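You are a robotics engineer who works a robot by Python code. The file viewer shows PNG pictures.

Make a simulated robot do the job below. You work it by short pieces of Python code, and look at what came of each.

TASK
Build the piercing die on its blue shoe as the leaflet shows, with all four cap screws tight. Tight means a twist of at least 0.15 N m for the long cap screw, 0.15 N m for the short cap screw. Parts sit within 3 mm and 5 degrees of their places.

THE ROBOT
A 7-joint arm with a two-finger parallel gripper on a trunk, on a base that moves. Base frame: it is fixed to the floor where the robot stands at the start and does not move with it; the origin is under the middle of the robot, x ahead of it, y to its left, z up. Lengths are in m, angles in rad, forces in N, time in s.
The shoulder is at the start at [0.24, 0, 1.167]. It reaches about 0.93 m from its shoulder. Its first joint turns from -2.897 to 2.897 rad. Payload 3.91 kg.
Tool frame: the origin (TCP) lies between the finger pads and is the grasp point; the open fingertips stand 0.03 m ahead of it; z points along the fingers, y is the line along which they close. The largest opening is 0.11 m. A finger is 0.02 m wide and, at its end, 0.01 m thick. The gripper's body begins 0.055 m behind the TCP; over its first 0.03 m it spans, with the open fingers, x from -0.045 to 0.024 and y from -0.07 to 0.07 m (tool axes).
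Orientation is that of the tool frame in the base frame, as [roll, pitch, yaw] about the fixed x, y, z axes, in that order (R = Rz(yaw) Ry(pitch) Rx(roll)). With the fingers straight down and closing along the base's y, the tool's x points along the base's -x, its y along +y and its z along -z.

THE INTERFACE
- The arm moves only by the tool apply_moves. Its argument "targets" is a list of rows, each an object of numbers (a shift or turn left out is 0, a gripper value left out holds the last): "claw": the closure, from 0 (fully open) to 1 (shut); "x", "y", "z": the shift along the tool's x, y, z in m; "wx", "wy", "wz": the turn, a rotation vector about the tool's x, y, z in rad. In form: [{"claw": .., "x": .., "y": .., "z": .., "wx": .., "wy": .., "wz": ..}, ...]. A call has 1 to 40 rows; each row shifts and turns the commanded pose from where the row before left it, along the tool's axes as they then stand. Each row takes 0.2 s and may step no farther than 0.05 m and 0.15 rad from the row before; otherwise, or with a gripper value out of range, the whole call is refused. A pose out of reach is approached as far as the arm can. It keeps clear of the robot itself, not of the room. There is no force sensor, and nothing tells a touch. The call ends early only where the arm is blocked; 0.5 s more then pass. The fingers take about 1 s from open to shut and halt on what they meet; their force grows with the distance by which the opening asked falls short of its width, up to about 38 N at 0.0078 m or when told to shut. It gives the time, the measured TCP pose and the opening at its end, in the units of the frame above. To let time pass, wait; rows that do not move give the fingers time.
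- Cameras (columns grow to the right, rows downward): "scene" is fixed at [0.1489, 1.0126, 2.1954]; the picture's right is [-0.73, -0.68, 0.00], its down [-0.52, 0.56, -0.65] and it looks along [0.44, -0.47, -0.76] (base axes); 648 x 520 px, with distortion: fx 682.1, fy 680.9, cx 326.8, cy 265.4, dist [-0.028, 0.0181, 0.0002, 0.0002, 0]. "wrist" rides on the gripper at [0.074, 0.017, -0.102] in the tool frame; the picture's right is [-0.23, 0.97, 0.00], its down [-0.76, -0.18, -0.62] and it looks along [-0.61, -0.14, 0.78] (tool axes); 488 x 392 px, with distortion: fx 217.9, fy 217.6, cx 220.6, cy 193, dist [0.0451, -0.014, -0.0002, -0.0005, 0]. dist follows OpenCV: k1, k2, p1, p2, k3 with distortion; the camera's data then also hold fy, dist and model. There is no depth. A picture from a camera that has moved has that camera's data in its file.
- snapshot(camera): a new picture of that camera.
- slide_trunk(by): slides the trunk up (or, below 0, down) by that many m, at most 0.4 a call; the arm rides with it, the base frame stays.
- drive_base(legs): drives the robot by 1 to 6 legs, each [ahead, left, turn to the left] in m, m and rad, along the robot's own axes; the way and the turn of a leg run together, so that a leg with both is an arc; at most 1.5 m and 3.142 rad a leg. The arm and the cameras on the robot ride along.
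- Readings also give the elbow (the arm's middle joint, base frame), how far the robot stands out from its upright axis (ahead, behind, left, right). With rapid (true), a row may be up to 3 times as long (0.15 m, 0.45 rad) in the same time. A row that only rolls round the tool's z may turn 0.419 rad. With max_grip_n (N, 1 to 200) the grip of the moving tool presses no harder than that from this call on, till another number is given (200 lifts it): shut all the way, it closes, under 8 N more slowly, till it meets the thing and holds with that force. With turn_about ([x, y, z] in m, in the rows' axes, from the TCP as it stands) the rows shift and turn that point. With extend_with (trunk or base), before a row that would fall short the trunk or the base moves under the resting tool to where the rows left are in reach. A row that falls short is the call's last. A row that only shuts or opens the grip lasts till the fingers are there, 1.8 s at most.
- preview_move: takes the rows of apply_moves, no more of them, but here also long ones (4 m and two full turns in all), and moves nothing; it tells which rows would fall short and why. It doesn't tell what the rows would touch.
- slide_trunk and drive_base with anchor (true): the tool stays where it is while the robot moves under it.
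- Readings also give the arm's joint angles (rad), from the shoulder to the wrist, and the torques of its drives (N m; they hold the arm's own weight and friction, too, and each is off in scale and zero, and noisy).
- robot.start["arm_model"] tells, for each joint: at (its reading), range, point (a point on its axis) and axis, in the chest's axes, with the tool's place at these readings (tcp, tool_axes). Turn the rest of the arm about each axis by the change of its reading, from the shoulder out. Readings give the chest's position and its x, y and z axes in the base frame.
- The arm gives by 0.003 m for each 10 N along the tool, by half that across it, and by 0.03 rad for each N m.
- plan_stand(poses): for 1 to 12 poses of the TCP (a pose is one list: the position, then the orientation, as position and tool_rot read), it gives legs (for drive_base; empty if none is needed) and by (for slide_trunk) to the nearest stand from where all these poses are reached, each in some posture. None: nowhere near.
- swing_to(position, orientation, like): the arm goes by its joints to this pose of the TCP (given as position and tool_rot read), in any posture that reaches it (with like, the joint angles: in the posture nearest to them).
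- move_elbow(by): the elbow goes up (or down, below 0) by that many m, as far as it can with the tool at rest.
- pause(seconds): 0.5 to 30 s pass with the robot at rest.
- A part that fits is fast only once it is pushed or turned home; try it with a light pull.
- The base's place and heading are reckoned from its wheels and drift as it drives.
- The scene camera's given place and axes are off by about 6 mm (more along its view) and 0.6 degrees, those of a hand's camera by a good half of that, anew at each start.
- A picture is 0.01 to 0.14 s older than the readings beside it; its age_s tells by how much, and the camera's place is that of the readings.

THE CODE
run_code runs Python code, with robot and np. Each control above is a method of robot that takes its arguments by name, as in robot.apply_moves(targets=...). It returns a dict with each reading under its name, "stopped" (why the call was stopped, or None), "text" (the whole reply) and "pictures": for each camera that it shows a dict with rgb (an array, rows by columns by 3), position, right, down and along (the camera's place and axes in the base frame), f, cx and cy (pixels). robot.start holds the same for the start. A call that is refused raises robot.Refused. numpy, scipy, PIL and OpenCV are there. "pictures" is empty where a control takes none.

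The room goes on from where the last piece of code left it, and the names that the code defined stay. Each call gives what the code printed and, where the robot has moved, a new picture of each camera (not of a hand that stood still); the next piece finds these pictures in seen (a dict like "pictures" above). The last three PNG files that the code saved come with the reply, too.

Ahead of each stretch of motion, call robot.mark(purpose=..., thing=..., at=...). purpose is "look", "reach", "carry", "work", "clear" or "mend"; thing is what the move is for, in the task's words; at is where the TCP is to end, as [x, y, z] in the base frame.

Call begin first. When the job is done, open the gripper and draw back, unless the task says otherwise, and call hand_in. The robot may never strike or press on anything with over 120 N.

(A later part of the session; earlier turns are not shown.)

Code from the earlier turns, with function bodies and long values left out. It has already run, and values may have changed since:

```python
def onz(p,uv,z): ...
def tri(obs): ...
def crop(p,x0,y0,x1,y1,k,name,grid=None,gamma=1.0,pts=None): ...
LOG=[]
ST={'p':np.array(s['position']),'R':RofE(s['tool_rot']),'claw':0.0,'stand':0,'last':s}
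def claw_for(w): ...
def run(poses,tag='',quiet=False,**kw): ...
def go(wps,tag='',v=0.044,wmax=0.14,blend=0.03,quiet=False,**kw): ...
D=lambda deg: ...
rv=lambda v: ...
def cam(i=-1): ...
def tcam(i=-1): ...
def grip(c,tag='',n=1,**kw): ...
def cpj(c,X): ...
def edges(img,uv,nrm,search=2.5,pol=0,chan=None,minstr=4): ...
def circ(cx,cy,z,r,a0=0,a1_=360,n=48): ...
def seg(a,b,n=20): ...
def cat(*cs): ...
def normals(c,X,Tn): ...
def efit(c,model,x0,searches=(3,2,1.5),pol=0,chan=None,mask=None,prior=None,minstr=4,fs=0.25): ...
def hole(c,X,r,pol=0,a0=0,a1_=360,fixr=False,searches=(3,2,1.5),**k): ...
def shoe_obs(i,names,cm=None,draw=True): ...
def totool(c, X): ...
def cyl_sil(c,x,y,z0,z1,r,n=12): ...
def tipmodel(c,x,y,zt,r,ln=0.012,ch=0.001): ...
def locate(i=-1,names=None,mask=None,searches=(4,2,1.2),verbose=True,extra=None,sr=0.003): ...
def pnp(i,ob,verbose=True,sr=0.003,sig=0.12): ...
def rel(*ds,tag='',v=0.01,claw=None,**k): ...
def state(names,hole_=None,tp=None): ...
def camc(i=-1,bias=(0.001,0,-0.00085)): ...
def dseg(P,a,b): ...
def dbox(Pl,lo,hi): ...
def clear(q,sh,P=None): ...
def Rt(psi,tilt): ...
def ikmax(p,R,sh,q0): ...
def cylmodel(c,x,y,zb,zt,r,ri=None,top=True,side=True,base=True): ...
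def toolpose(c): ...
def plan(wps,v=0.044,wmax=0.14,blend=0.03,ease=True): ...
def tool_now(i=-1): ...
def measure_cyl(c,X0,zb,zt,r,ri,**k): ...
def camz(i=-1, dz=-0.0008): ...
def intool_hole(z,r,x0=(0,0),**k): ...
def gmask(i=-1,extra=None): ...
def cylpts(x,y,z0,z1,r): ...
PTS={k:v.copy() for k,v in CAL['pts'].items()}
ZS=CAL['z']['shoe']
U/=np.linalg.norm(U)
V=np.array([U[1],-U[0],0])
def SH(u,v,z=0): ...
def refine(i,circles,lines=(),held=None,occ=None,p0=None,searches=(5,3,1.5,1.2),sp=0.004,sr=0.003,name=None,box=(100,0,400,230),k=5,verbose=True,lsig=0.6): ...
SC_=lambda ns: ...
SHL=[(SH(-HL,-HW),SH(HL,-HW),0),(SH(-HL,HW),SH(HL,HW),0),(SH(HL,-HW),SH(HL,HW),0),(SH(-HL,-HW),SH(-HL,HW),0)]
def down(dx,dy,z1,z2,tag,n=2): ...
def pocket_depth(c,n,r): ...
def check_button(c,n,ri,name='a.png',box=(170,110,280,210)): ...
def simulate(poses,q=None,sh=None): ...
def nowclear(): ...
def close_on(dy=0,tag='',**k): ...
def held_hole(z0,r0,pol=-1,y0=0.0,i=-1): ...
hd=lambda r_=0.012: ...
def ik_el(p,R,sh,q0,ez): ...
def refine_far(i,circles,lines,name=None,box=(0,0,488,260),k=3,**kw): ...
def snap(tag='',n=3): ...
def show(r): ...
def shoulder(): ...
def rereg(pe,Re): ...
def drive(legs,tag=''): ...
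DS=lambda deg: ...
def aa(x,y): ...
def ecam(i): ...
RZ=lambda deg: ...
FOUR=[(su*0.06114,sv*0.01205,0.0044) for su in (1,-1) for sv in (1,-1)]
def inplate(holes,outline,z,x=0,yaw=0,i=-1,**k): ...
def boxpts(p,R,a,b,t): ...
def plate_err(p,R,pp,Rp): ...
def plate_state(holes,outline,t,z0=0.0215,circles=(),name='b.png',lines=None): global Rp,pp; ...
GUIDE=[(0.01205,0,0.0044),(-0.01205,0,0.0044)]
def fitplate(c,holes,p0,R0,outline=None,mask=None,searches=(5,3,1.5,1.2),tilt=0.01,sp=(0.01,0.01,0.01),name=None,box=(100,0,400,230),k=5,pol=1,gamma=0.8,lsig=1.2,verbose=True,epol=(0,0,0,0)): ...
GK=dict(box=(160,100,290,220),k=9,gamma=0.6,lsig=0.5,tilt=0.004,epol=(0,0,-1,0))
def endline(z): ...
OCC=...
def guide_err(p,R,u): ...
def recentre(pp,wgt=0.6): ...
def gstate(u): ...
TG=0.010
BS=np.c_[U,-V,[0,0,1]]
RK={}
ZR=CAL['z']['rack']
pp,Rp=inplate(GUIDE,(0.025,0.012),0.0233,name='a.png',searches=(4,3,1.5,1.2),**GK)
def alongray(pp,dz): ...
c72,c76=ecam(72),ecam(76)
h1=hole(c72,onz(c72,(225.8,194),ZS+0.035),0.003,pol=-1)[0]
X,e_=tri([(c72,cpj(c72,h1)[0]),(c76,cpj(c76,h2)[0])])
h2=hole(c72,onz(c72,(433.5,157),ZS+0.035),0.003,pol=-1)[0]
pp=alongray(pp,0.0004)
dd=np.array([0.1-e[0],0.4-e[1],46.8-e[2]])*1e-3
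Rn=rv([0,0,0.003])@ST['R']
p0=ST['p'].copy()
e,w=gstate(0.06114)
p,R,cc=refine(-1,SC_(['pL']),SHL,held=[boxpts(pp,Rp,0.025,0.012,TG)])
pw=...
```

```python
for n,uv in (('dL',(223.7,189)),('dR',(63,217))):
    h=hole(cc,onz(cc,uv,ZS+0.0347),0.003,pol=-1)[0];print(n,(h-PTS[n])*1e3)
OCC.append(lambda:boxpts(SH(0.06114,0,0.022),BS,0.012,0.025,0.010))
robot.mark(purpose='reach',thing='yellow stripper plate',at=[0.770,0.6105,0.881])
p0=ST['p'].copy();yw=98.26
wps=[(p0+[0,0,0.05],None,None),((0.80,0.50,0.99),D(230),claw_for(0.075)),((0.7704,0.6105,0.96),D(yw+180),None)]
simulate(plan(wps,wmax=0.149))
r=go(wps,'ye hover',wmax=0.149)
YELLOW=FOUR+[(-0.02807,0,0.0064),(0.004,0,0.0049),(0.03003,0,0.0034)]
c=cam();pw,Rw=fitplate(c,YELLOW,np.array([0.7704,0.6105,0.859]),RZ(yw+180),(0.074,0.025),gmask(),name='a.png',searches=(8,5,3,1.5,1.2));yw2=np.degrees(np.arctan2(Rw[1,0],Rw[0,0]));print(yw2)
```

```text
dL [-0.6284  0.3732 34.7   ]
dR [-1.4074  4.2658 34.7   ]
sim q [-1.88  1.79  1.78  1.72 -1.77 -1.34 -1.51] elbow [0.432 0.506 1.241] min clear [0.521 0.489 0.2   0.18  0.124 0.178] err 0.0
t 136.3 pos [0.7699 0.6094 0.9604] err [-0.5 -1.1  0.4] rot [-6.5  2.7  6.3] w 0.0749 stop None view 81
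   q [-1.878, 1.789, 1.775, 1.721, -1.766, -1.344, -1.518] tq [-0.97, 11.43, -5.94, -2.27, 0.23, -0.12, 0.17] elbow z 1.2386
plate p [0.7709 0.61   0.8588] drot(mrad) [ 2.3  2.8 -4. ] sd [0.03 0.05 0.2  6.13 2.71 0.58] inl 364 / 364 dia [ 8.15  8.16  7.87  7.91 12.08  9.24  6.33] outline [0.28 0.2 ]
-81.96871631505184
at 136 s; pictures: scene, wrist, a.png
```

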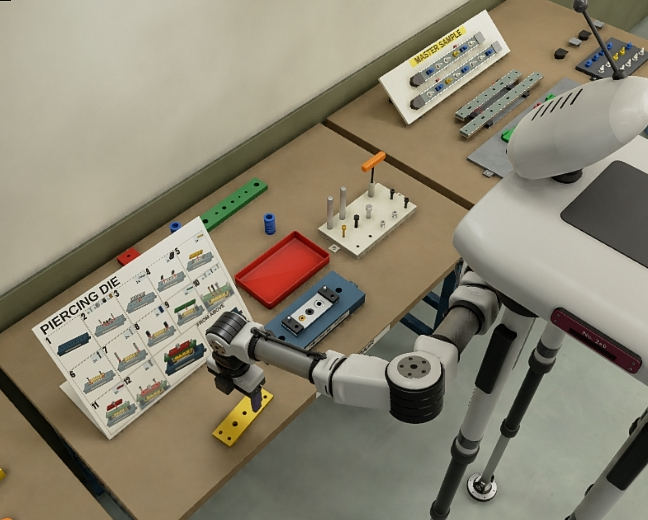

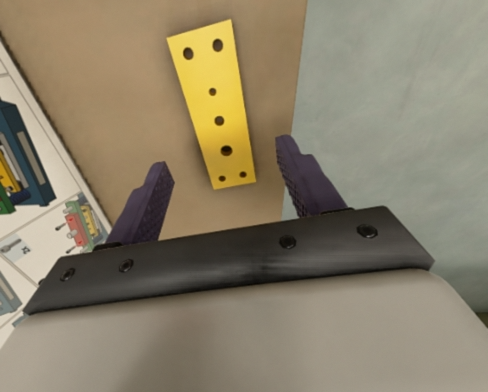

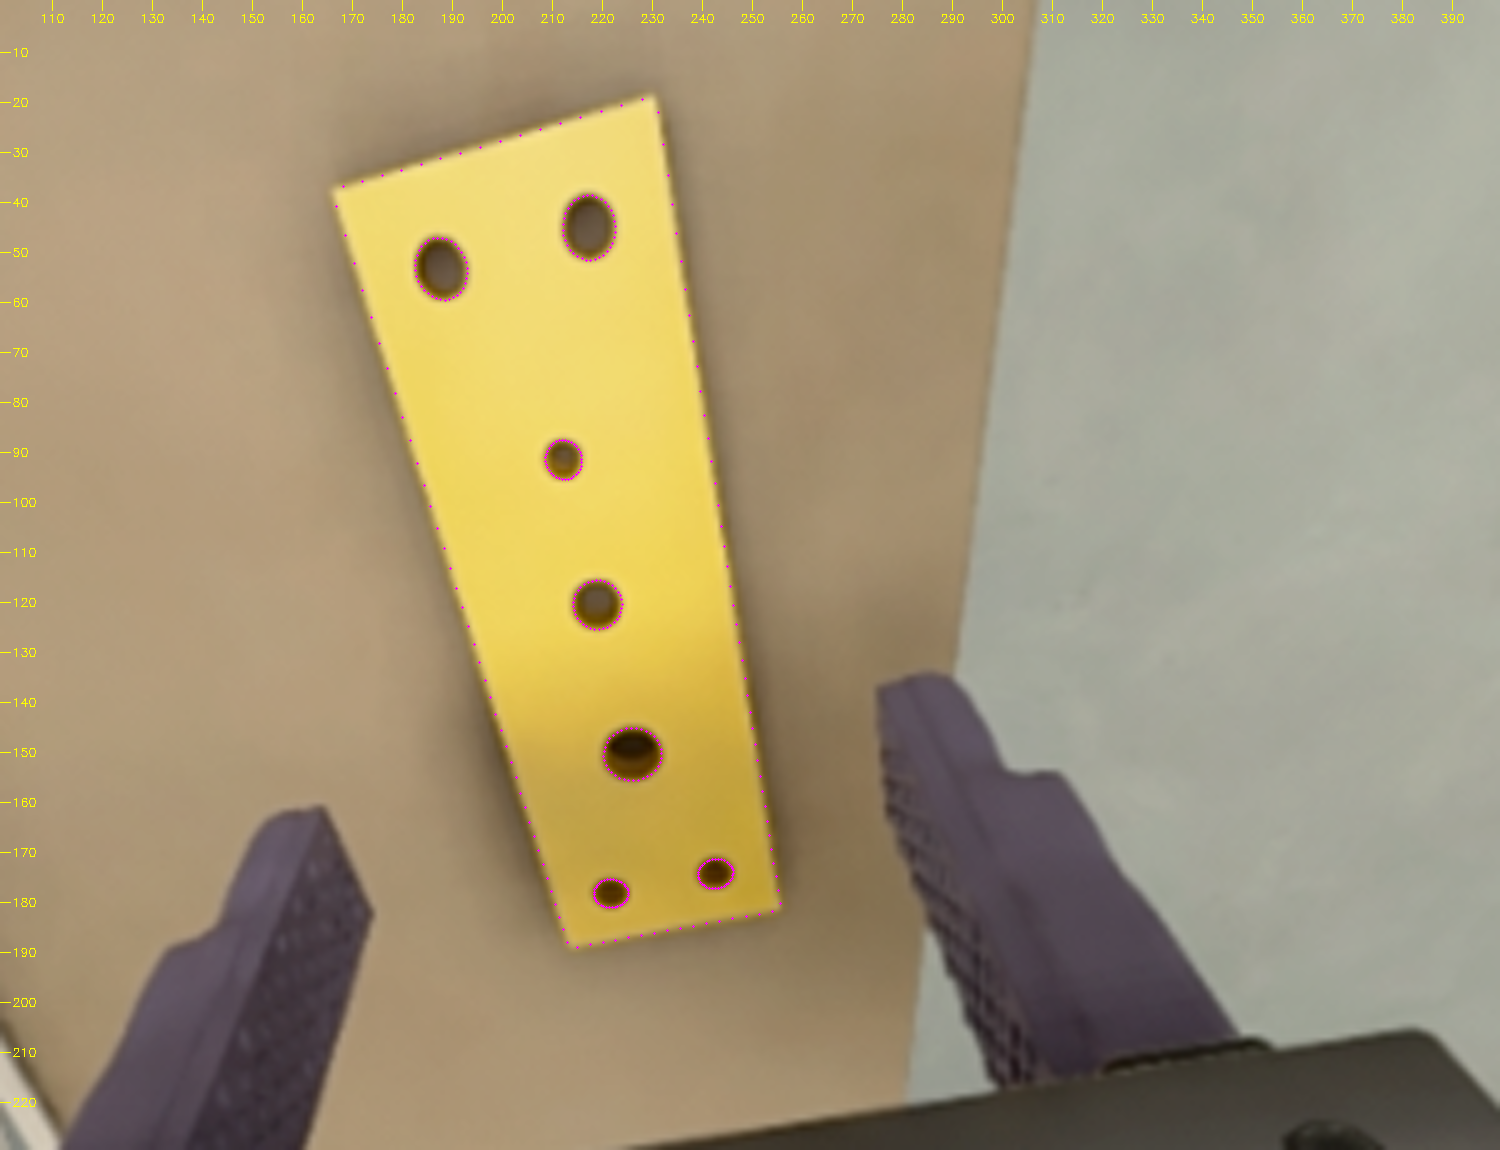

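```python
h=hole(cc,PTS['dR']+[0,0,0.0347],0.003,pol=-1)[0];print('dR',(h-PTS['dR'])*1e3)
YELLOW=[(u,v,0.0042) for u,v,_ in FOUR]+[(-0.02807,0,0.0061),(0.004,0,0.0047),(0.03003,0,0.0032)]
err=LOG[-1]['p']-ST['p']
pg=np.array([pw[0],pw[1],pw[2]+0.023])-err
r=go([(pg+[0,0,0.03],D(yw2-0.3),None),(pg,None,None)],'ye pre',v=0.03)
pp,Rp=inplate(YELLOW,(0.0742,0.025),0.023,searches=(8,5,3,1.5,1.2))
assert ST['inl']>0.8 and abs(pp[1])<0.004 and abs(pp[0])<0.005
d=ST['R']@np.array([0,pp[1],pp[2]-0.023])
r=run([(ST['p']+d,ST['R'],1.0),(ST['p']+d,ST['R'],None)],'ye grip')
assert 0.045<r['gripper_width']<0.052
robot.mark(purpose='carry',thing='yellow stripper plate',at=[0.840,0.327,0.939])
p0=ST['p'].copy()
wps=[(p0+[0,0,0.06],None,None),((0.80,0.51,0.985),D(185),None),(SH(0.04,0,0.085),DS(90),None)]
r=go(wps,'ye way',wmax=0.149)
pp,Rp=inplate(YELLOW,(0.0742,0.025),0.023);hb=[boxpts(pp,Rp,0.074,0.025,0.010)]
p,R,c=refine(-1,[],SHL,held=hb,name='b.png',searches=(3,2,1.2),lsig=0.2,sp=0.002)
e,w=plate_err(p,R,pp,Rp)
```

```text
dR [-0.0652  0.2847 34.7   ]
t 137.5 pos [0.7717 0.6101 0.8826] err [ 0.3 -1.   1.2] rot [-2.2  1.3  7.5] w 0.0749 stop None view 82
   q [-1.847, 1.688, 1.885, 1.691, -1.658, -1.248, -1.524] tq [-1.31, 11.17, -5.34, -1.55, 0.19, -0.13, 0.28] elbow z 1.1978
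plate p [ 0.0002 -0.0011  0.0241] drot(mrad) [6.1 8.5 0.7] sd [0.04 0.03 0.1  7.81 2.34 0.67] inl 266 / 266 dia [ 8.34  8.32  8.4   8.4  12.36  9.41  6.5 ] outline [0.04 0.19]
t 139.2 pos [0.7706 0.6108 0.8809] err [-1.9 -0.4  0.6] rot [-2.5  3.3  7.5] w 0.0499 stop None view 83
   q [-1.843, 1.684, 1.887, 1.689, -1.655, -1.248, -1.524] tq [-0.63, 12.07, -6.47, -1.41, 0.15, 0.0, 0.23] elbow z 1.1999
t 145.3 pos [0.8391 0.3675 0.97  ] err [-0.7  0.4  1.4] rot [-1.   4.6 -1.7] w 0.0499 stop None view 84
   q [-1.648, 1.71, 1.625, 2.187, -1.656, -1.45, 1.035] tq [-0.09, 8.74, -6.15, -1.9, 0.26, -0.14, 0.29] elbow z 1.2209
plate p [ 0.0003 -0.0001  0.0227] drot(mrad) [2.5 8.6 1.3] sd [0.04 0.03 0.11 7.42 2.53 0.7 ] inl 227 / 245 dia [ 8.33  8.26  8.4   8.4  12.26  9.52  6.46] outline [0.08 0.25]
refine: est-cmd [-0.41 -0.09  1.  ] rot-cmd [2.1 4.6 0.8] sd [0.31 0.39 0.22 3.66 2.97 1.43] inl 60 / 66 dr []
plate top - shoe centre (mm) [-0.91 40.26 63.29] rot(mrad) [-6.5  7.   2.1]
at 145 s; pictures: scene, wrist, b.png
```

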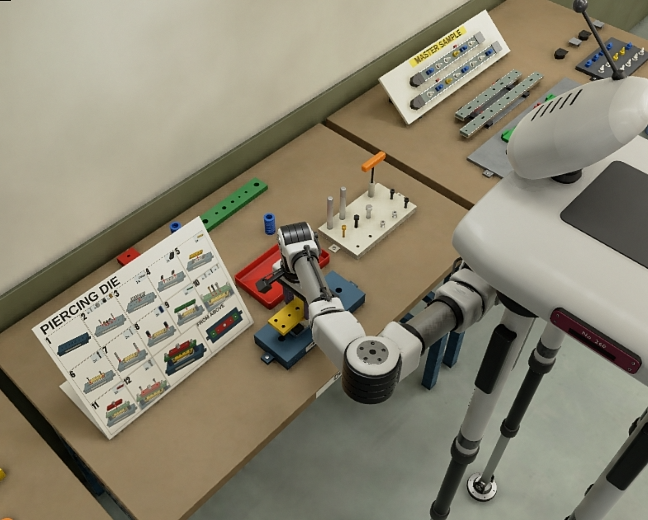

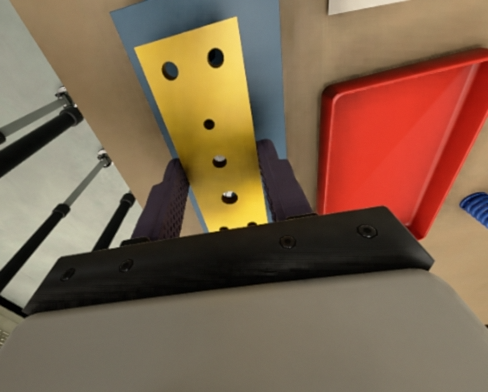

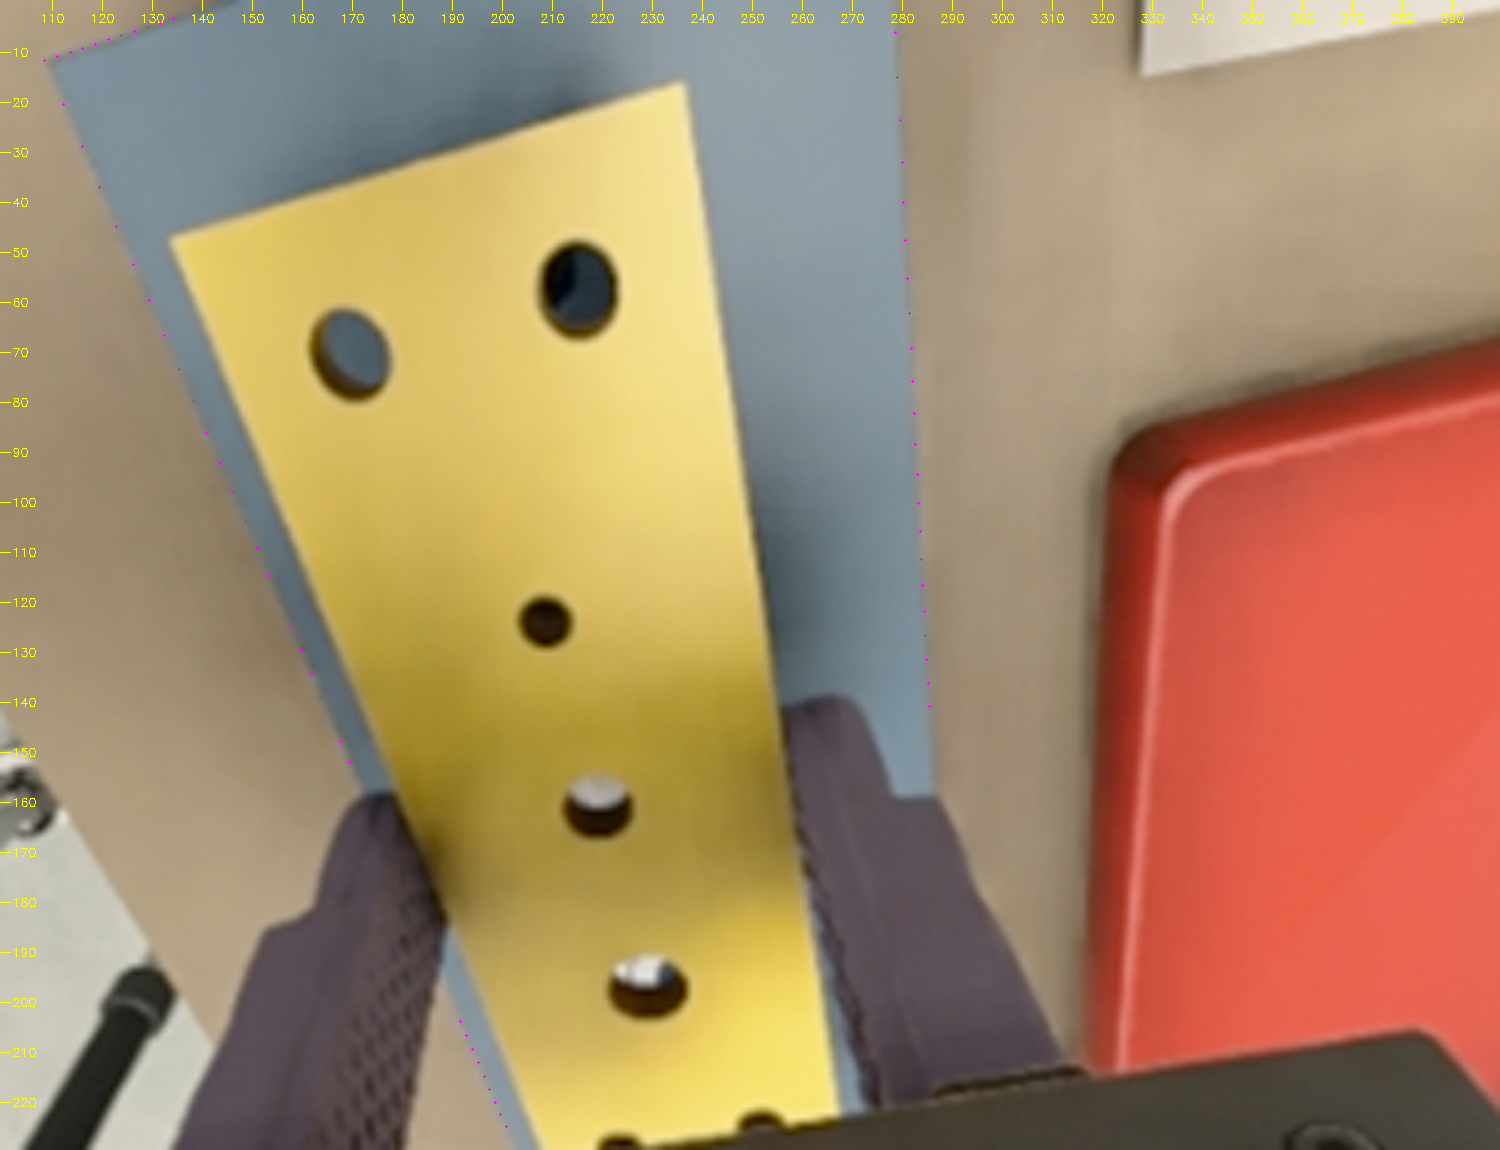

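```python
pc=ST['p']+np.array([-0.3-e[0],0.3-e[1],47.3-e[2]])*1e-3
r=go([(pc+[0,0,0.006],None,None),(pc,None,None)],'ye hover2',v=0.02)
e,w=plate_state(YELLOW,(0.0742,0.025),0.010,0.0227,name=None)
c=ecam(-1);tc=tcam()
Hb=pp+Rp@np.array([0.06114,-0.01205,-0.010]);zt=Hb[2]+(e[2]-44.7)*1e-3
x1,inf=efit(tc,lambda y:circ(y[0],y[1],zt,y[2]),[Hb[0],Hb[1],0.0028],searches=(2.5,1.5,1),pol=1);print('dowel - hole in tool (mm)',(x1[:2]-Hb[:2])*1e3,x1[2],inf['n'])
crop(c,195,35,240,80,20,'a.png',5,gamma=0.8,pts=np.vstack([cpj(tc,circ(*Hb,0.0044)[0]),inf['E']]))
```

```text
t 146.6 pos [0.8405 0.3266 0.9544] err [ 0.1 -0.5  1.8] rot [-1.   4.6 -1.7] w 0.0499 stop None view 85
   q [-1.578, 1.691, 1.662, 2.246, -1.611, -1.428, 0.902] tq [-1.1, 8.57, -6.53, -1.45, 0.17, -0.16, 0.22] elbow z 1.2113
refine: est-cmd [ 0.89 -0.25  0.82] rot-cmd [2.  4.5 0.3] sd [0.27 2.   0.23 3.83 2.98 1.67] inl 45 / 48 dr []
in hand [ 0.0003 -0.0001  0.0227] [ 4.7 10.1  2.3]
plate top - shoe centre (mm) [ 1.01  0.15 47.14] rot(mrad) [-8.2  9.1  2.7]
dowel - hole in tool (mm) [ 1.0108 -1.2382] 0.0025455755486601533 38
at 147 s; pictures: scene, wrist, a.png
```

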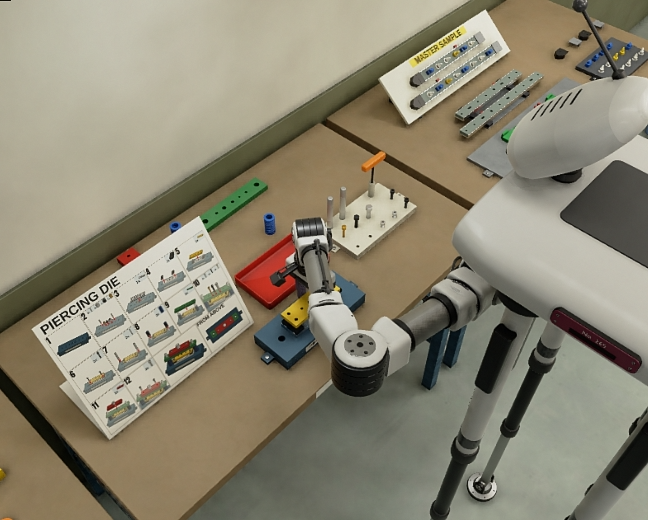

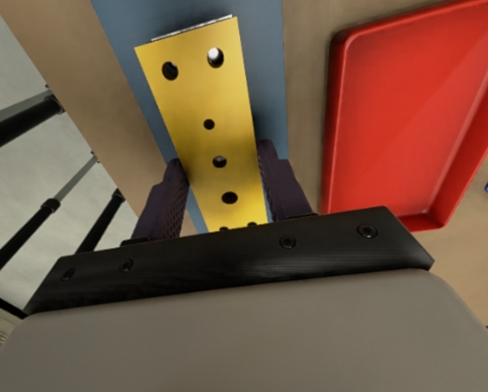

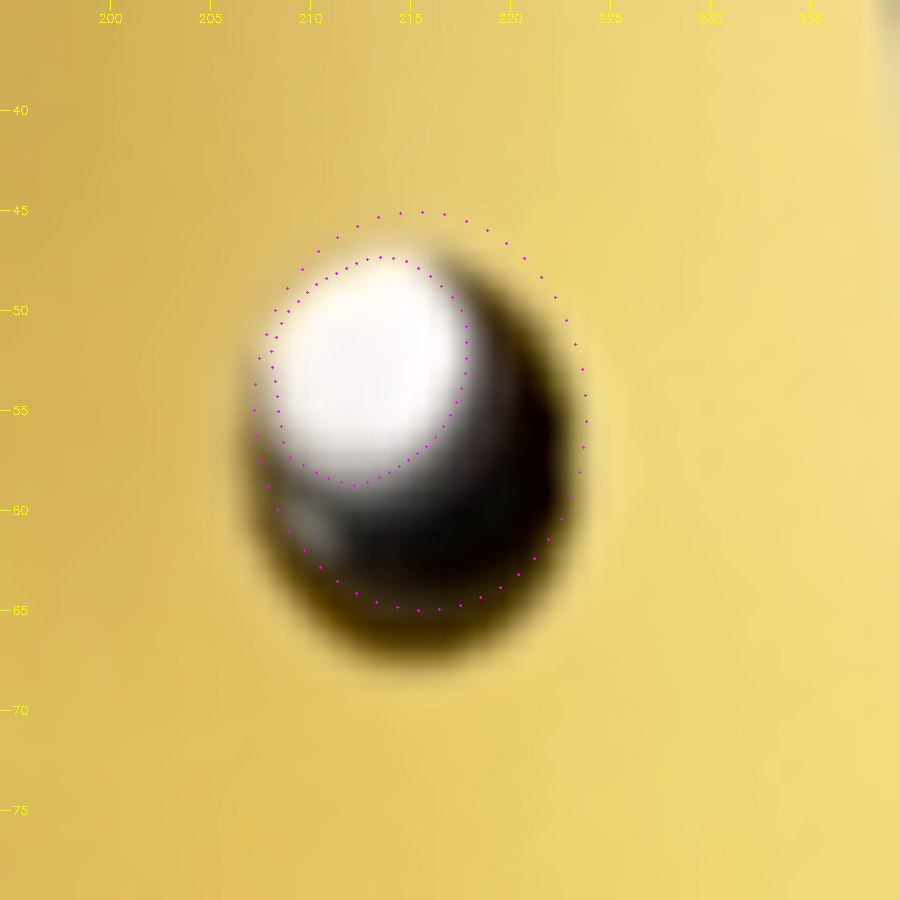

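```python
robot.mark(purpose='work',thing='yellow stripper plate',at=[0.840,0.327,0.939])
r=down(-1.25,0.95,0.8,0.8,'ye hover3',n=0)
def dowel_look():
    tc=tcam();Hb=pp+Rp@np.array([0.06114,-0.01205,-0.010]);zt=pp[2]+Rp[2]@np.array([0.06114,-0.01205,0])+(e[2]-34.7)*1e-3
    x1,inf=efit(tc,lambda y:circ(y[0],y[1],zt,0.0027),[Hb[0],Hb[1]],searches=(3,1.5,1),pol=1);print('dowel - hole in tool (mm)',(x1[:2]-Hb[:2])*1e3,inf['n'])
    crop(tc,195,35,240,80,14,'a.png',5,gamma=0.8,pts=np.vstack([cpj(tc,circ(*Hb,0.0044)[0]),inf['E']]));return (x1[:2]-Hb[:2])*1e3
e,w=plate_state(YELLOW,(0.0742,0.025),0.010,0.0227,name=None)
dd=dowel_look()
if np.abs(dd).max()<0.8:
    r=down(dd[1]*0.5,dd[0]*0.5,1,6.5,'ye in',n=2)
    e,w=plate_state(YELLOW,(0.0742,0.025),0.010,0.0227)
```

```text
t 147.3 pos [0.839  0.3274 0.9525] err [-0.2 -0.7  0.7] rot [-1.   4.6 -1.7] w 0.0499 stop None view 86
   q [-1.585, 1.689, 1.663, 2.251, -1.609, -1.426, 0.906] tq [-0.67, 8.6, -6.2, -0.88, 0.23, -0.1, 0.23] elbow z 1.2103
refine: est-cmd [ 0.28 -0.33  0.73] rot-cmd [ 5.8  4.6 -0.7] sd [0.27 2.   0.25 4.74 2.98 1.74] inl 44 / 47 dr []
in hand [ 0.0004 -0.0001  0.0226] [9.8 8.6 1.3]
plate top - shoe centre (mm) [-0.82  1.15 46.36] rot(mrad) [-2.8 14.3  0.6]
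dowel - hole in tool (mm) [0.0505 0.3033] 45
t 148.3 pos [0.8401 0.3268 0.9466] err [ 0.8 -1.3  1.3] rot [-1.   4.6 -1.7] w 0.0499 stop None view 87
   q [-1.581, 1.681, 1.677, 2.248, -1.593, -1.421, 0.904] tq [-0.02, 8.77, -6.0, -1.22, 0.11, -0.17, 0.18] elbow z 1.2085
refine: est-cmd [ 0.43 -0.64  0.72] rot-cmd [ 2.7  4.6 -0.3] sd [0.25 2.   0.22 4.19 2.98 1.68] inl 42 / 45 dr []
in hand [ 0.0003 -0.0001  0.0226] [4.7 9.  1.1]
plate top - shoe centre (mm) [-0.53  0.78 39.86] rot(mrad) [-6.4  9.2  0.8]
at 148 s; pictures: scene, wrist, a.png, b.png
```

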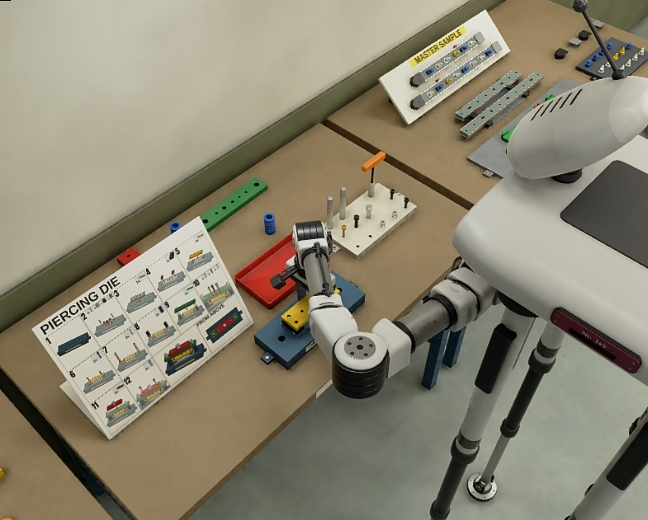

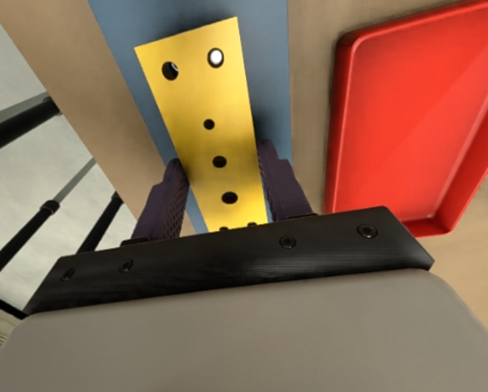

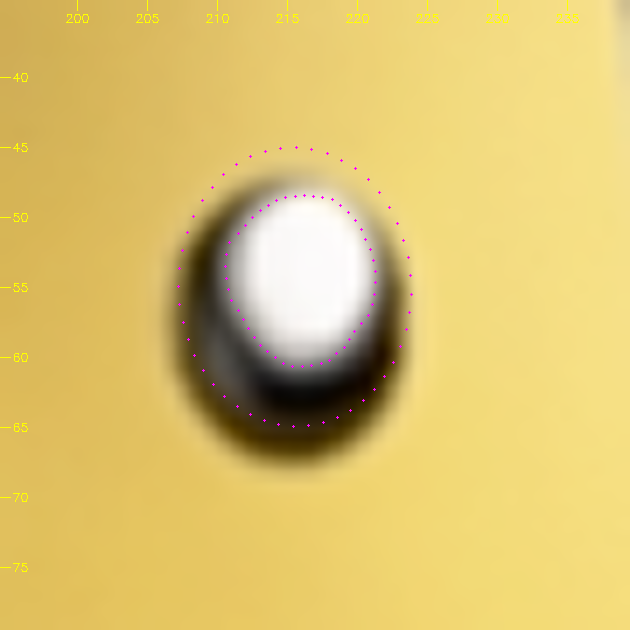

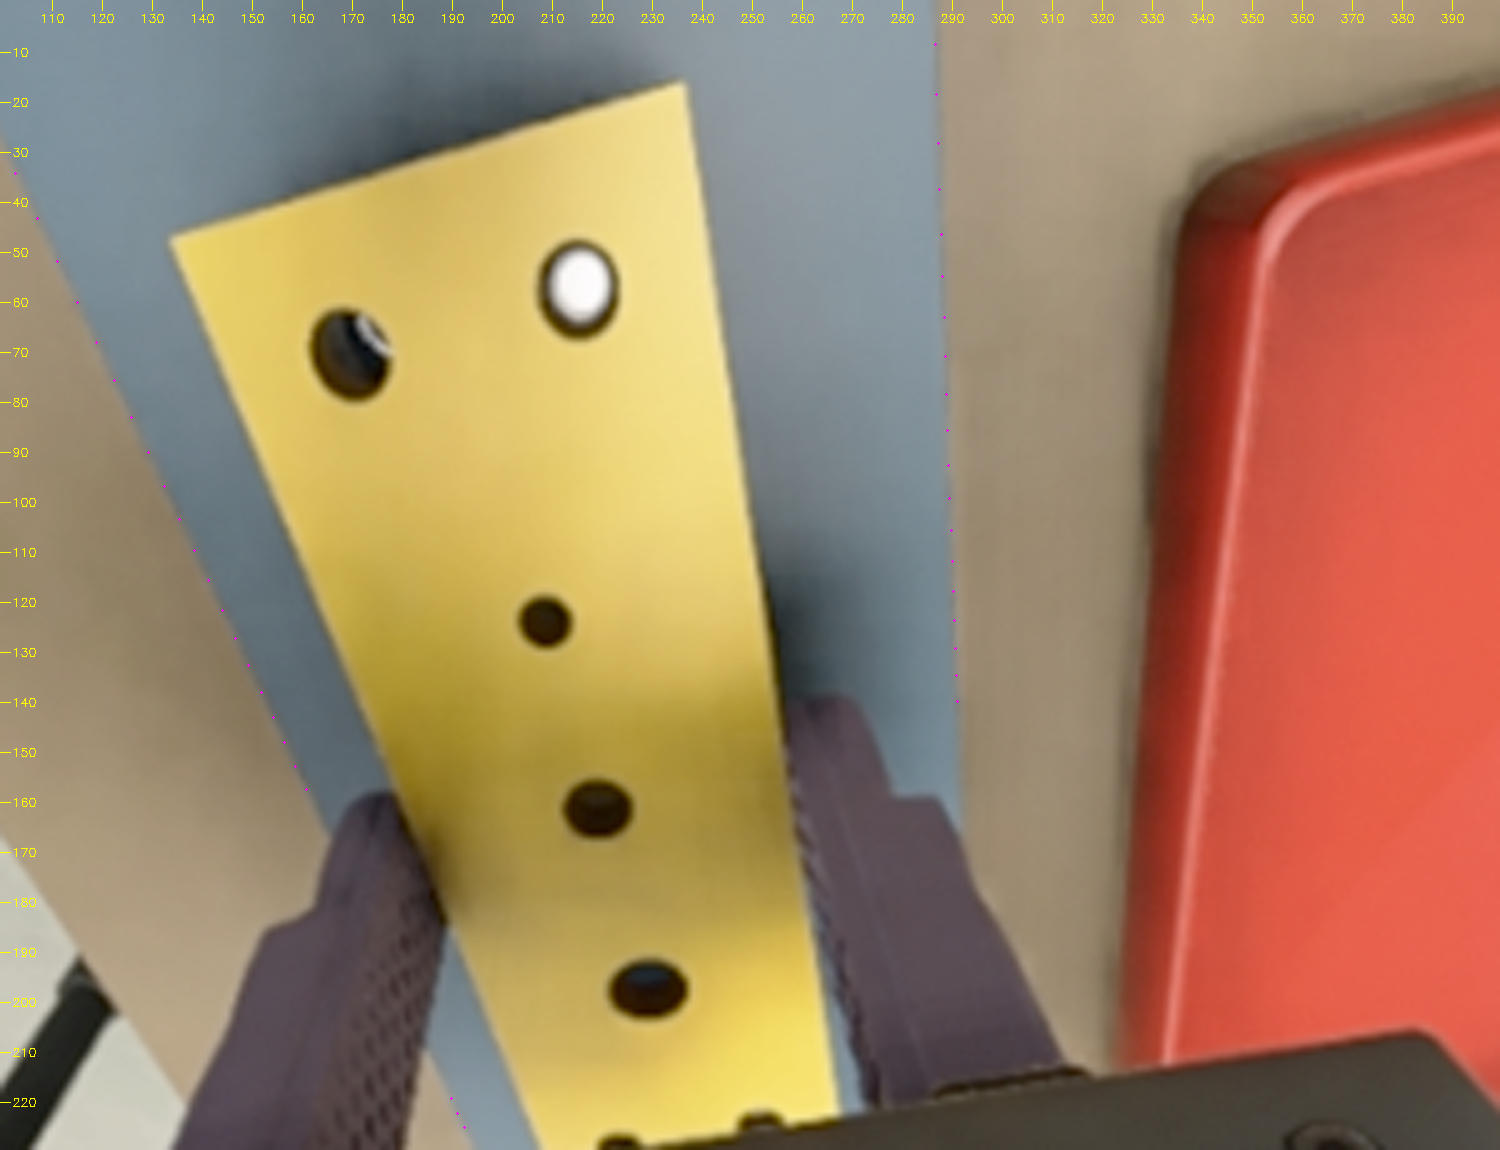

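```python
r=down(0.45,-0.3,4,9.5,'ye in2',n=1)
e,w=plate_state(YELLOW,(0.0742,0.025),0.010,0.0227,name=None)
assert e[2]<33
robot.mark(purpose='clear',thing='yellow stripper plate',at=[0.840,0.327,0.99])
r=run([(ST['p']+[0,0,0.001],ST['R'],claw_for(0.066)),(ST['p']+[0,0,0.001],ST['R'],None)],'ye rel')
e,w=plate_state(YELLOW,(0.0742,0.025),0.010,0.0235)
robot.mark(purpose='reach',thing='long cap screw',at=[0.914,-0.123,0.925])
p0=ST['p'].copy()
wps=[(p0+[0,0,0.05],None,None),((0.87,0.10,1.0),D(150),claw_for(0.032)),((0.905,-0.11,0.985),D(200),None),((0.9138,-0.1234,0.955),D(200),None)]
simulate(plan(wps,wmax=0.149))
r=go(wps,'ls1 hover',wmax=0.149)
c=cam();crop(c,120,60,340,240,6,'a.png',10,gamma=0.7,pts=cpj(c,[RK['ls1'],RK['ss2'],RK['ss1'],PTS['rc2']]))
```

```text
t 149.0 pos [0.8408 0.3271 0.9402] err [ 1.  -0.7  4.4] rot [ 2.   3.6 -0.7] w 0.0499 stop None view 88
   q [-1.574, 1.67, 1.696, 2.246, -1.571, -1.414, 0.897] tq [-0.14, 8.32, -5.35, -0.58, 0.24, -0.02, 0.16] elbow z 1.2023
refine: est-cmd [ 0.5  -0.34  1.87] rot-cmd [4.7 3.6 0.6] sd [0.23 2.   0.21 3.61 2.98 1.74] inl 41 / 43 dr []
in hand [ 0.0003 -0.0001  0.0227] [-4.   7.3  2.1]
plate top - shoe centre (mm) [-0.04  0.75 31.33] rot(mrad) [-2.6 -0.4  2.7]
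t 150.0 pos [0.8408 0.327  0.94  ] err [ 1.  -0.8  3.2] rot [ 2.   1.6 -2.7] w 0.0658 stop None view 89
   q [-1.574, 1.669, 1.696, 2.246, -1.569, -1.414, 0.897] tq [0.13, 8.74, -5.12, -0.78, 0.09, -0.21, 0.21] elbow z 1.2023
refine: est-cmd [ 0.81 -0.39  0.59] rot-cmd [4.5 1.5 1.2] sd [0.23 2.   0.19 3.7  2.98 1.89] inl 43 / 46 dr []
in hand [ 0.0003 -0.0001  0.0227] [-4.6  7.3  1.4]
plate top - shoe centre (mm) [ 0.3   0.78 31.08] rot(mrad) [-2.7 -3.1  2.6]
sim q [-0.28  1.81  1.79  1.83 -1.76 -1.3  -1.85] elbow [0.854 0.222 1.249] min clear [0.283 0.264 0.222 0.202 0.125 0.141] err 0.0
t 153.7 pos [ 0.9123 -0.1242  0.9549] err [-1.5 -0.8 -0.1] rot [-0.1  2.1  0.2] w 0.032 stop None view 90
   q [-0.271, 1.829, 1.801, 1.824, -1.772, -1.29, -1.845] tq [-0.95, 10.9, -5.39, -2.35, 0.22, -0.06, 0.21] elbow z 1.2559
at 154 s; pictures: scene, wrist, b.png, a.png
```

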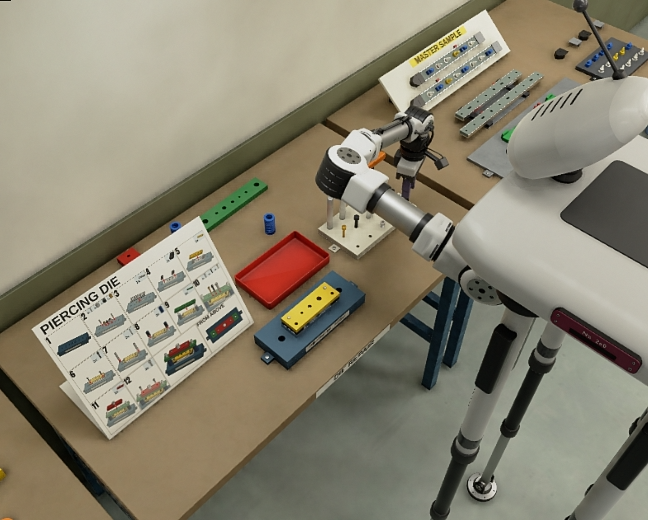

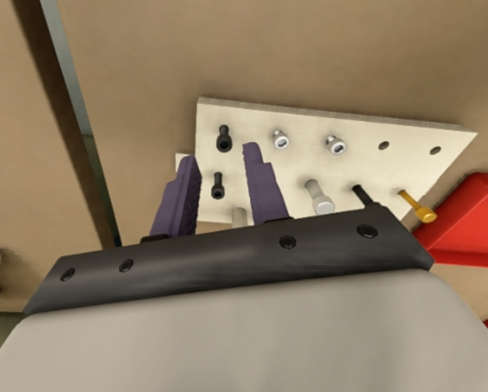

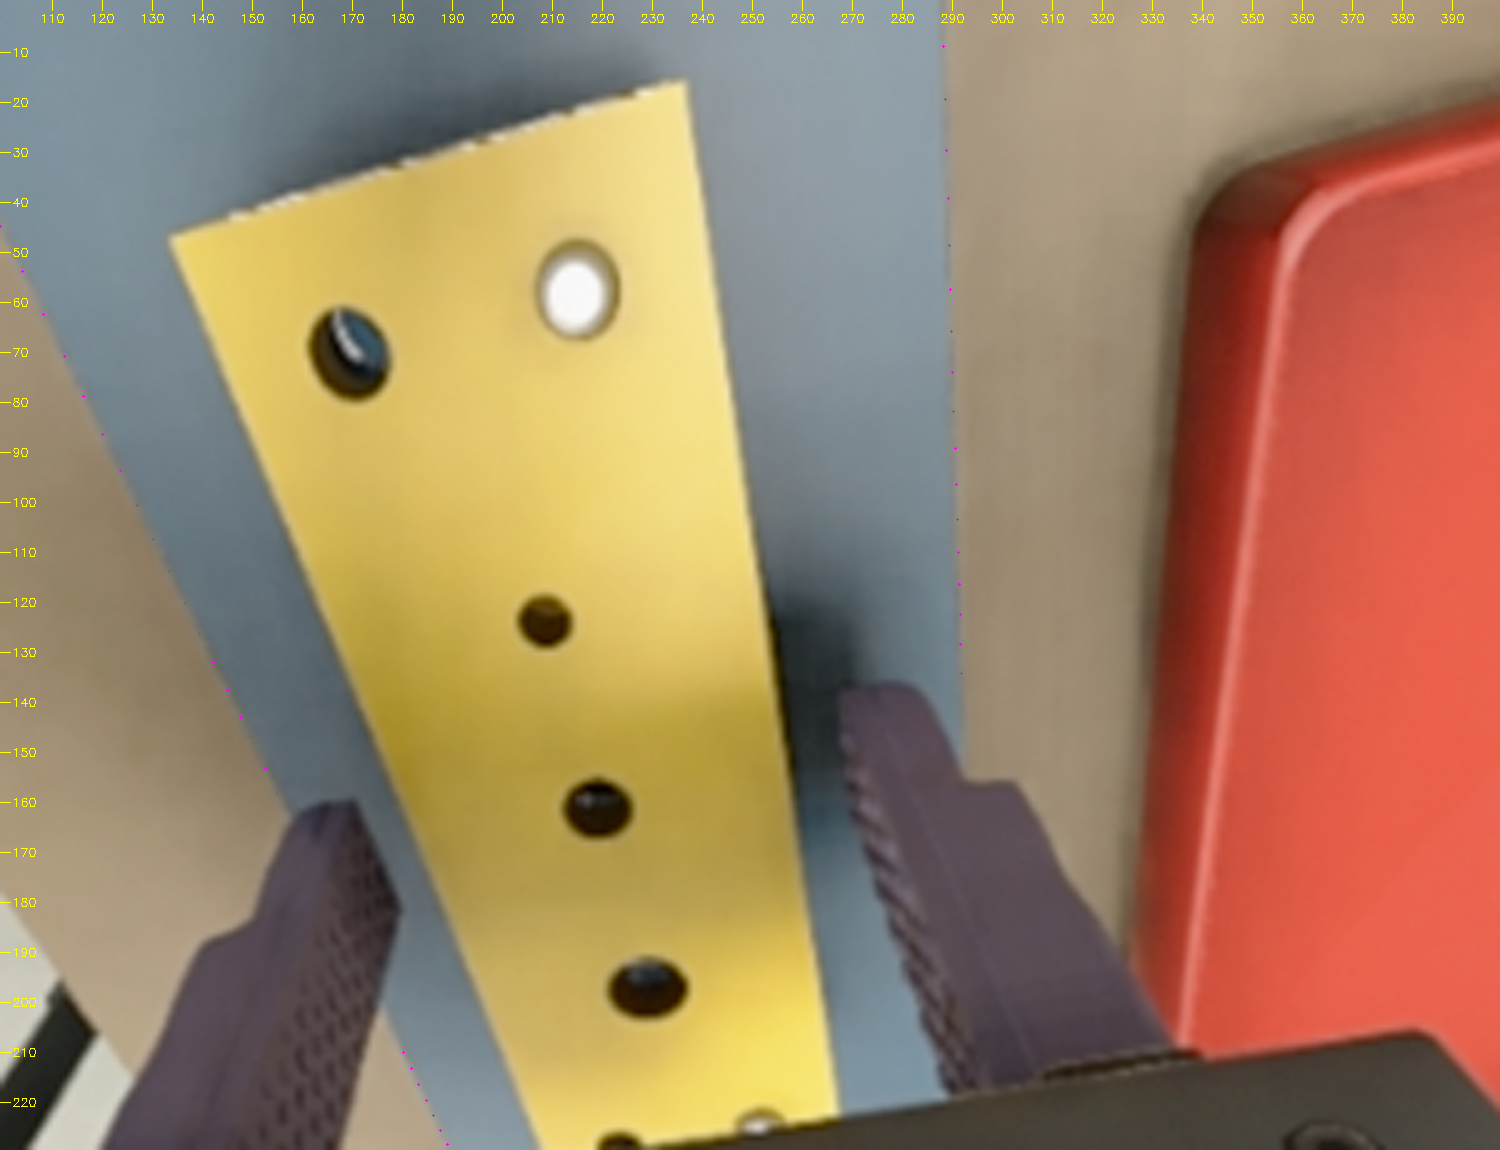

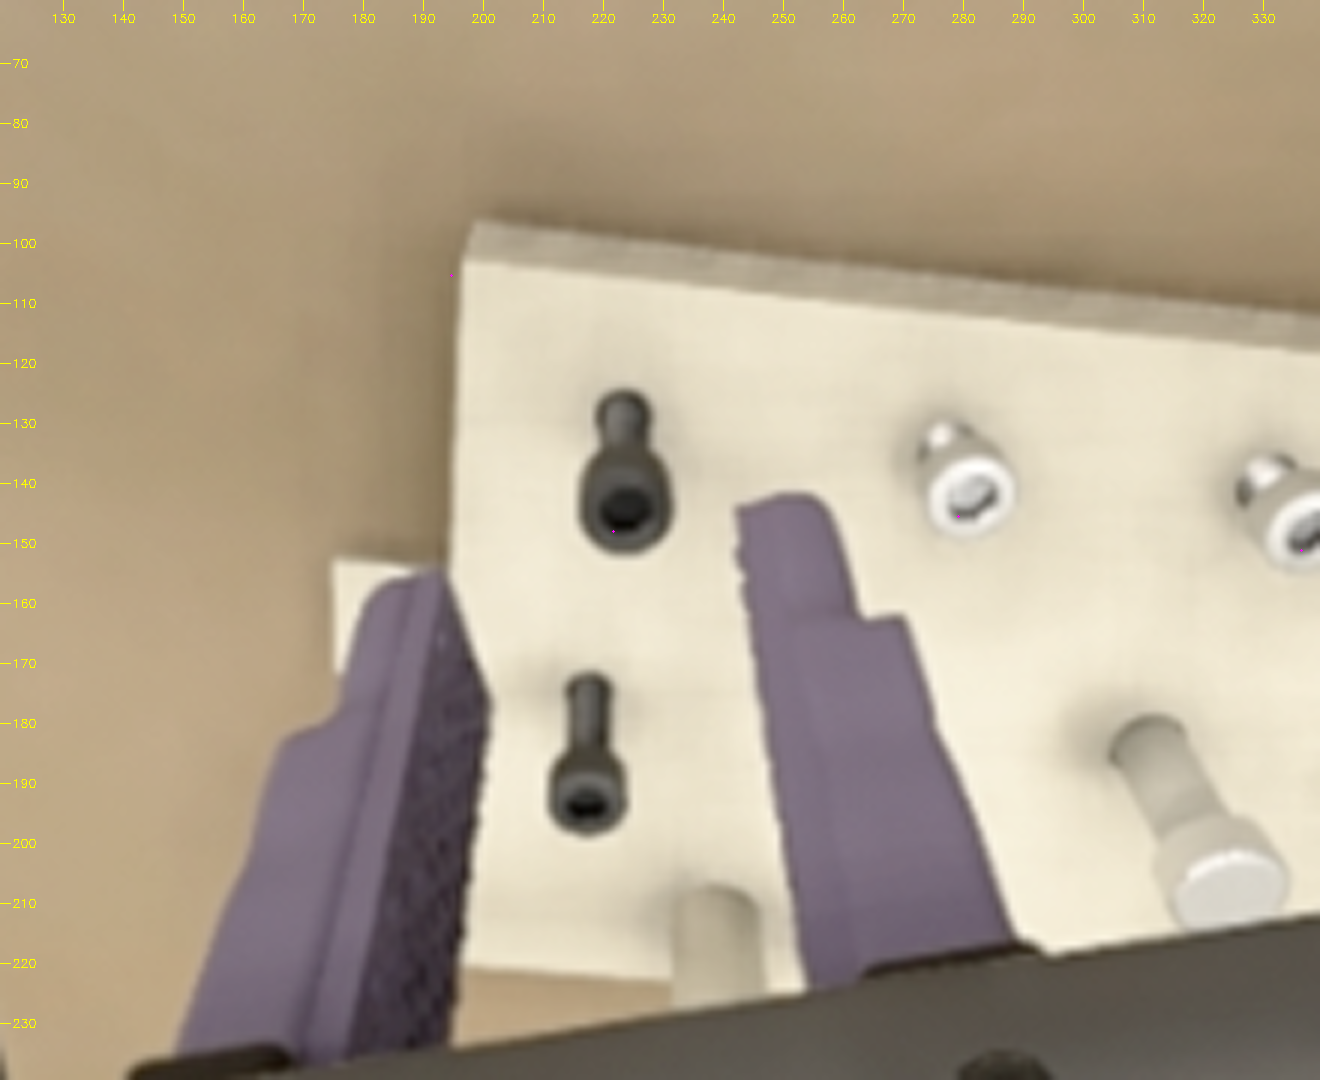

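```python
import inspect
print(PTS); print(RK)
c=cam(90)
crop(c,0,0,488,392,2,'a.png',50,gamma=0.7)
crop(c,190,110,270,200,10,'b.png',10,gamma=0.6)
```

```text
{'bG': array([0.8398, 0.3571, 0.8836]), 'bK': array([0.84  , 0.331 , 0.8836]), 'bS': array([0.8403, 0.299 , 0.8836]), 'c1': array([0.7863, 0.1918, 0.8836]), 'c2': array([0.8961, 0.1925, 0.8836]), 'c2b': array([0.896 , 0.1926, 0.8489]), 'd1b': array([0.912 , 0.0772, 0.8689]), 'd1t': array([0.9124, 0.0772, 0.9013]), 'd2b': array([0.9128, 0.0269, 0.8689]), 'd2t': array([0.9129, 0.0269, 0.9013]), 'dL': array([0.8516, 0.3884, 0.8836]), 'dR': array([0.8527, 0.2661, 0.8836]), 'gold': array([0.9625, 0.0777, 0.9075]), 'pL': array([0.8394, 0.4253, 0.8836]), 'pR': array([0.8408, 0.2288, 0.8836]), 'rc1': array([0.8919, 0.1023, 0.8689]), 'rc2': array([ 0.8938, -0.1486,  0.8689]), 'rc3': array([1.0324, 0.1043, 0.8689]), 'sL': array([0.8276, 0.3881, 0.8836]), 'sR': array([0.8285, 0.2659, 0.8836])}
{'pil1': array([1.0121, 0.0782, 0.9769]), 'pil2': array([1.0125, 0.028 , 0.9771]), 'pK': array([0.9639, 0.028 , 0.9089]), 'pS': array([ 0.9637, -0.0224,  0.9089]), 'ss1': array([ 0.9134, -0.023 ,  0.8859]), 'ss2': array([ 0.9139, -0.0733,  0.8852]), 'ls1': array([ 0.9147, -0.1233,  0.8996]), 'holder': array([ 1.0144, -0.0925,  0.9172]), 'handle': array([ 1.0133, -0.0526,  1.0022])}
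at 154 s; pictures: a.png, b.png
```

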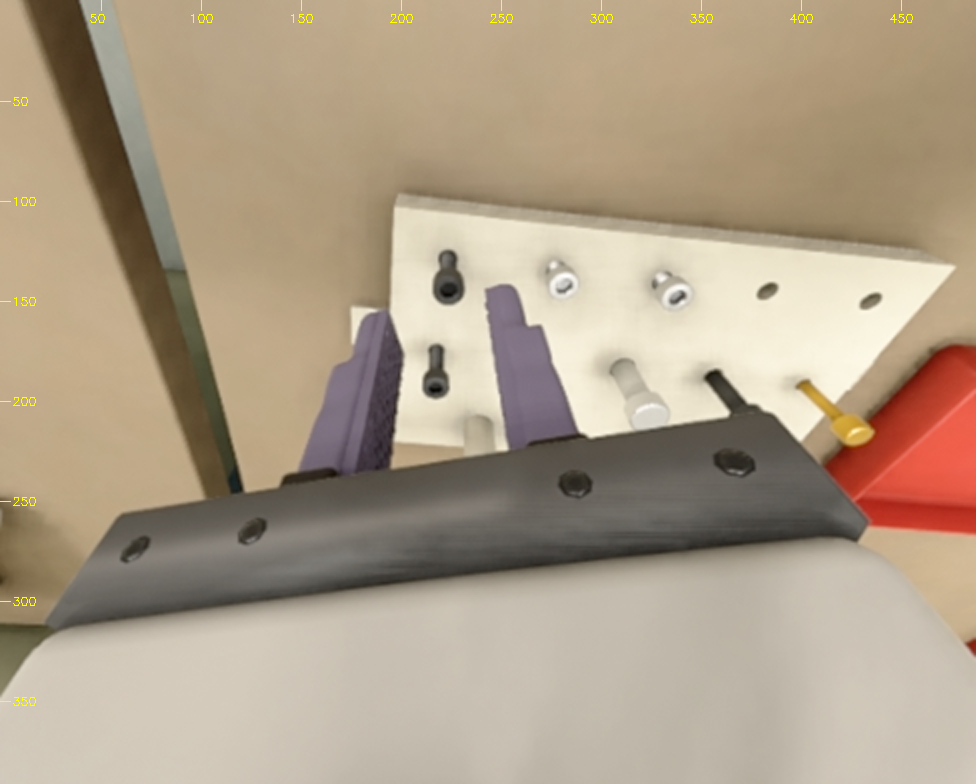

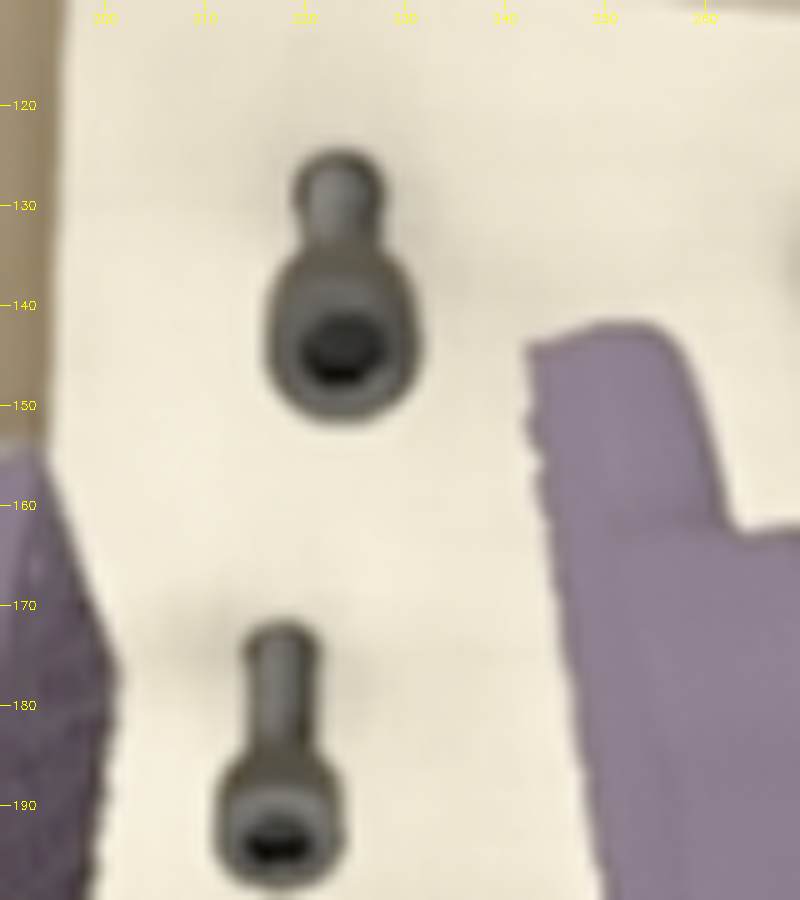

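```python
rc1,rc2,rc3=PTS['rc1'],PTS['rc2'],PTS['rc3']
rc4=rc2+(rc3-rc1)
circles=[(PTS['d1b'],0.0046,1),(PTS['d2b'],0.0046,1)]
lines=[(rc1,rc2,0),(rc2,rc2+(rc4-rc2)*0.6,0),(rc1,rc1+(rc3-rc1)*0.5,0)]
p,R,c=refine(90,circles,lines,occ=[],name='a.png',box=(170,80,488,240),k=4)
print(p, LOG[90]['p'])
def headmodel(c,x,y,zt,r,h=0.008):
    ls,a,b=cyl_sil(c,x,y,zt-h+0.001,zt-0.001,r,8)
    return cat(*ls,circ(x,y,zt,r,a+100,a+260,18),circ(x,y,zt-h,r,a-75,a-45,5),circ(x,y,zt-h,r,a+45,a+75,5))
for nm,X0 in (('ls1',(0.9138,-0.1234)),('ls2',(0.964,-0.123))):
    # hole at rack
    a=np.degrees(np.arctan2(c['position'][1]-X0[1],c['position'][0]-X0[0]))
    Xh,rh,inf=hole(c,np.array([*X0,ZR]),0.0046,1,a-100,a+100,searches=(4,2,1.5))
    print(nm,'hole',Xh,rh,inf['rms'],inf['n'])
    for zt in (0.8996,0.902,0.904):
        xx,inf=efit(c,lambda y:headmodel(c,y[0],y[1],zt,y[2]),[*X0,0.0065],searches=(5,3,1.5,1))
        print(zt,xx,inf['rms'],inf['n'],inf['N'])
```

```text
refine: est-cmd [ 1.09 -2.49  0.13] rot-cmd [4.2 3.4 6.1] sd [0.35 0.21 0.46 2.03 3.08 1.24] inl 204 / 224 dr [-0.26 -0.23]
[ 0.9149 -0.1259  0.9551] [ 0.9123 -0.1242  0.9549]
ls1 hole [ 0.914  -0.1234  0.8689] 0.004370050826193668 0.03187886085777857 48
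0.8996 [ 0.9144 -0.1234  0.0063] 0.09235644413648679 44 44
0.902 [ 0.9133 -0.1236  0.0062] 0.09915540895827789 44 44
0.904 [ 0.9123 -0.1237  0.0061] 0.1053621744147586 44 44
ls2 hole [ 0.9637 -0.1231  0.8689] 0.004174558721372624 0.046289211992016514 48
0.8996 [ 0.9647 -0.123   0.0062] 0.17128571015796681 44 44
0.902 [ 0.9628 -0.1231  0.0061] 0.18234407338709546 44 44
0.904 [ 0.9612 -0.1233  0.006 ] 0.19264603899115385 44 44
at 154 s; pictures: a.png
```

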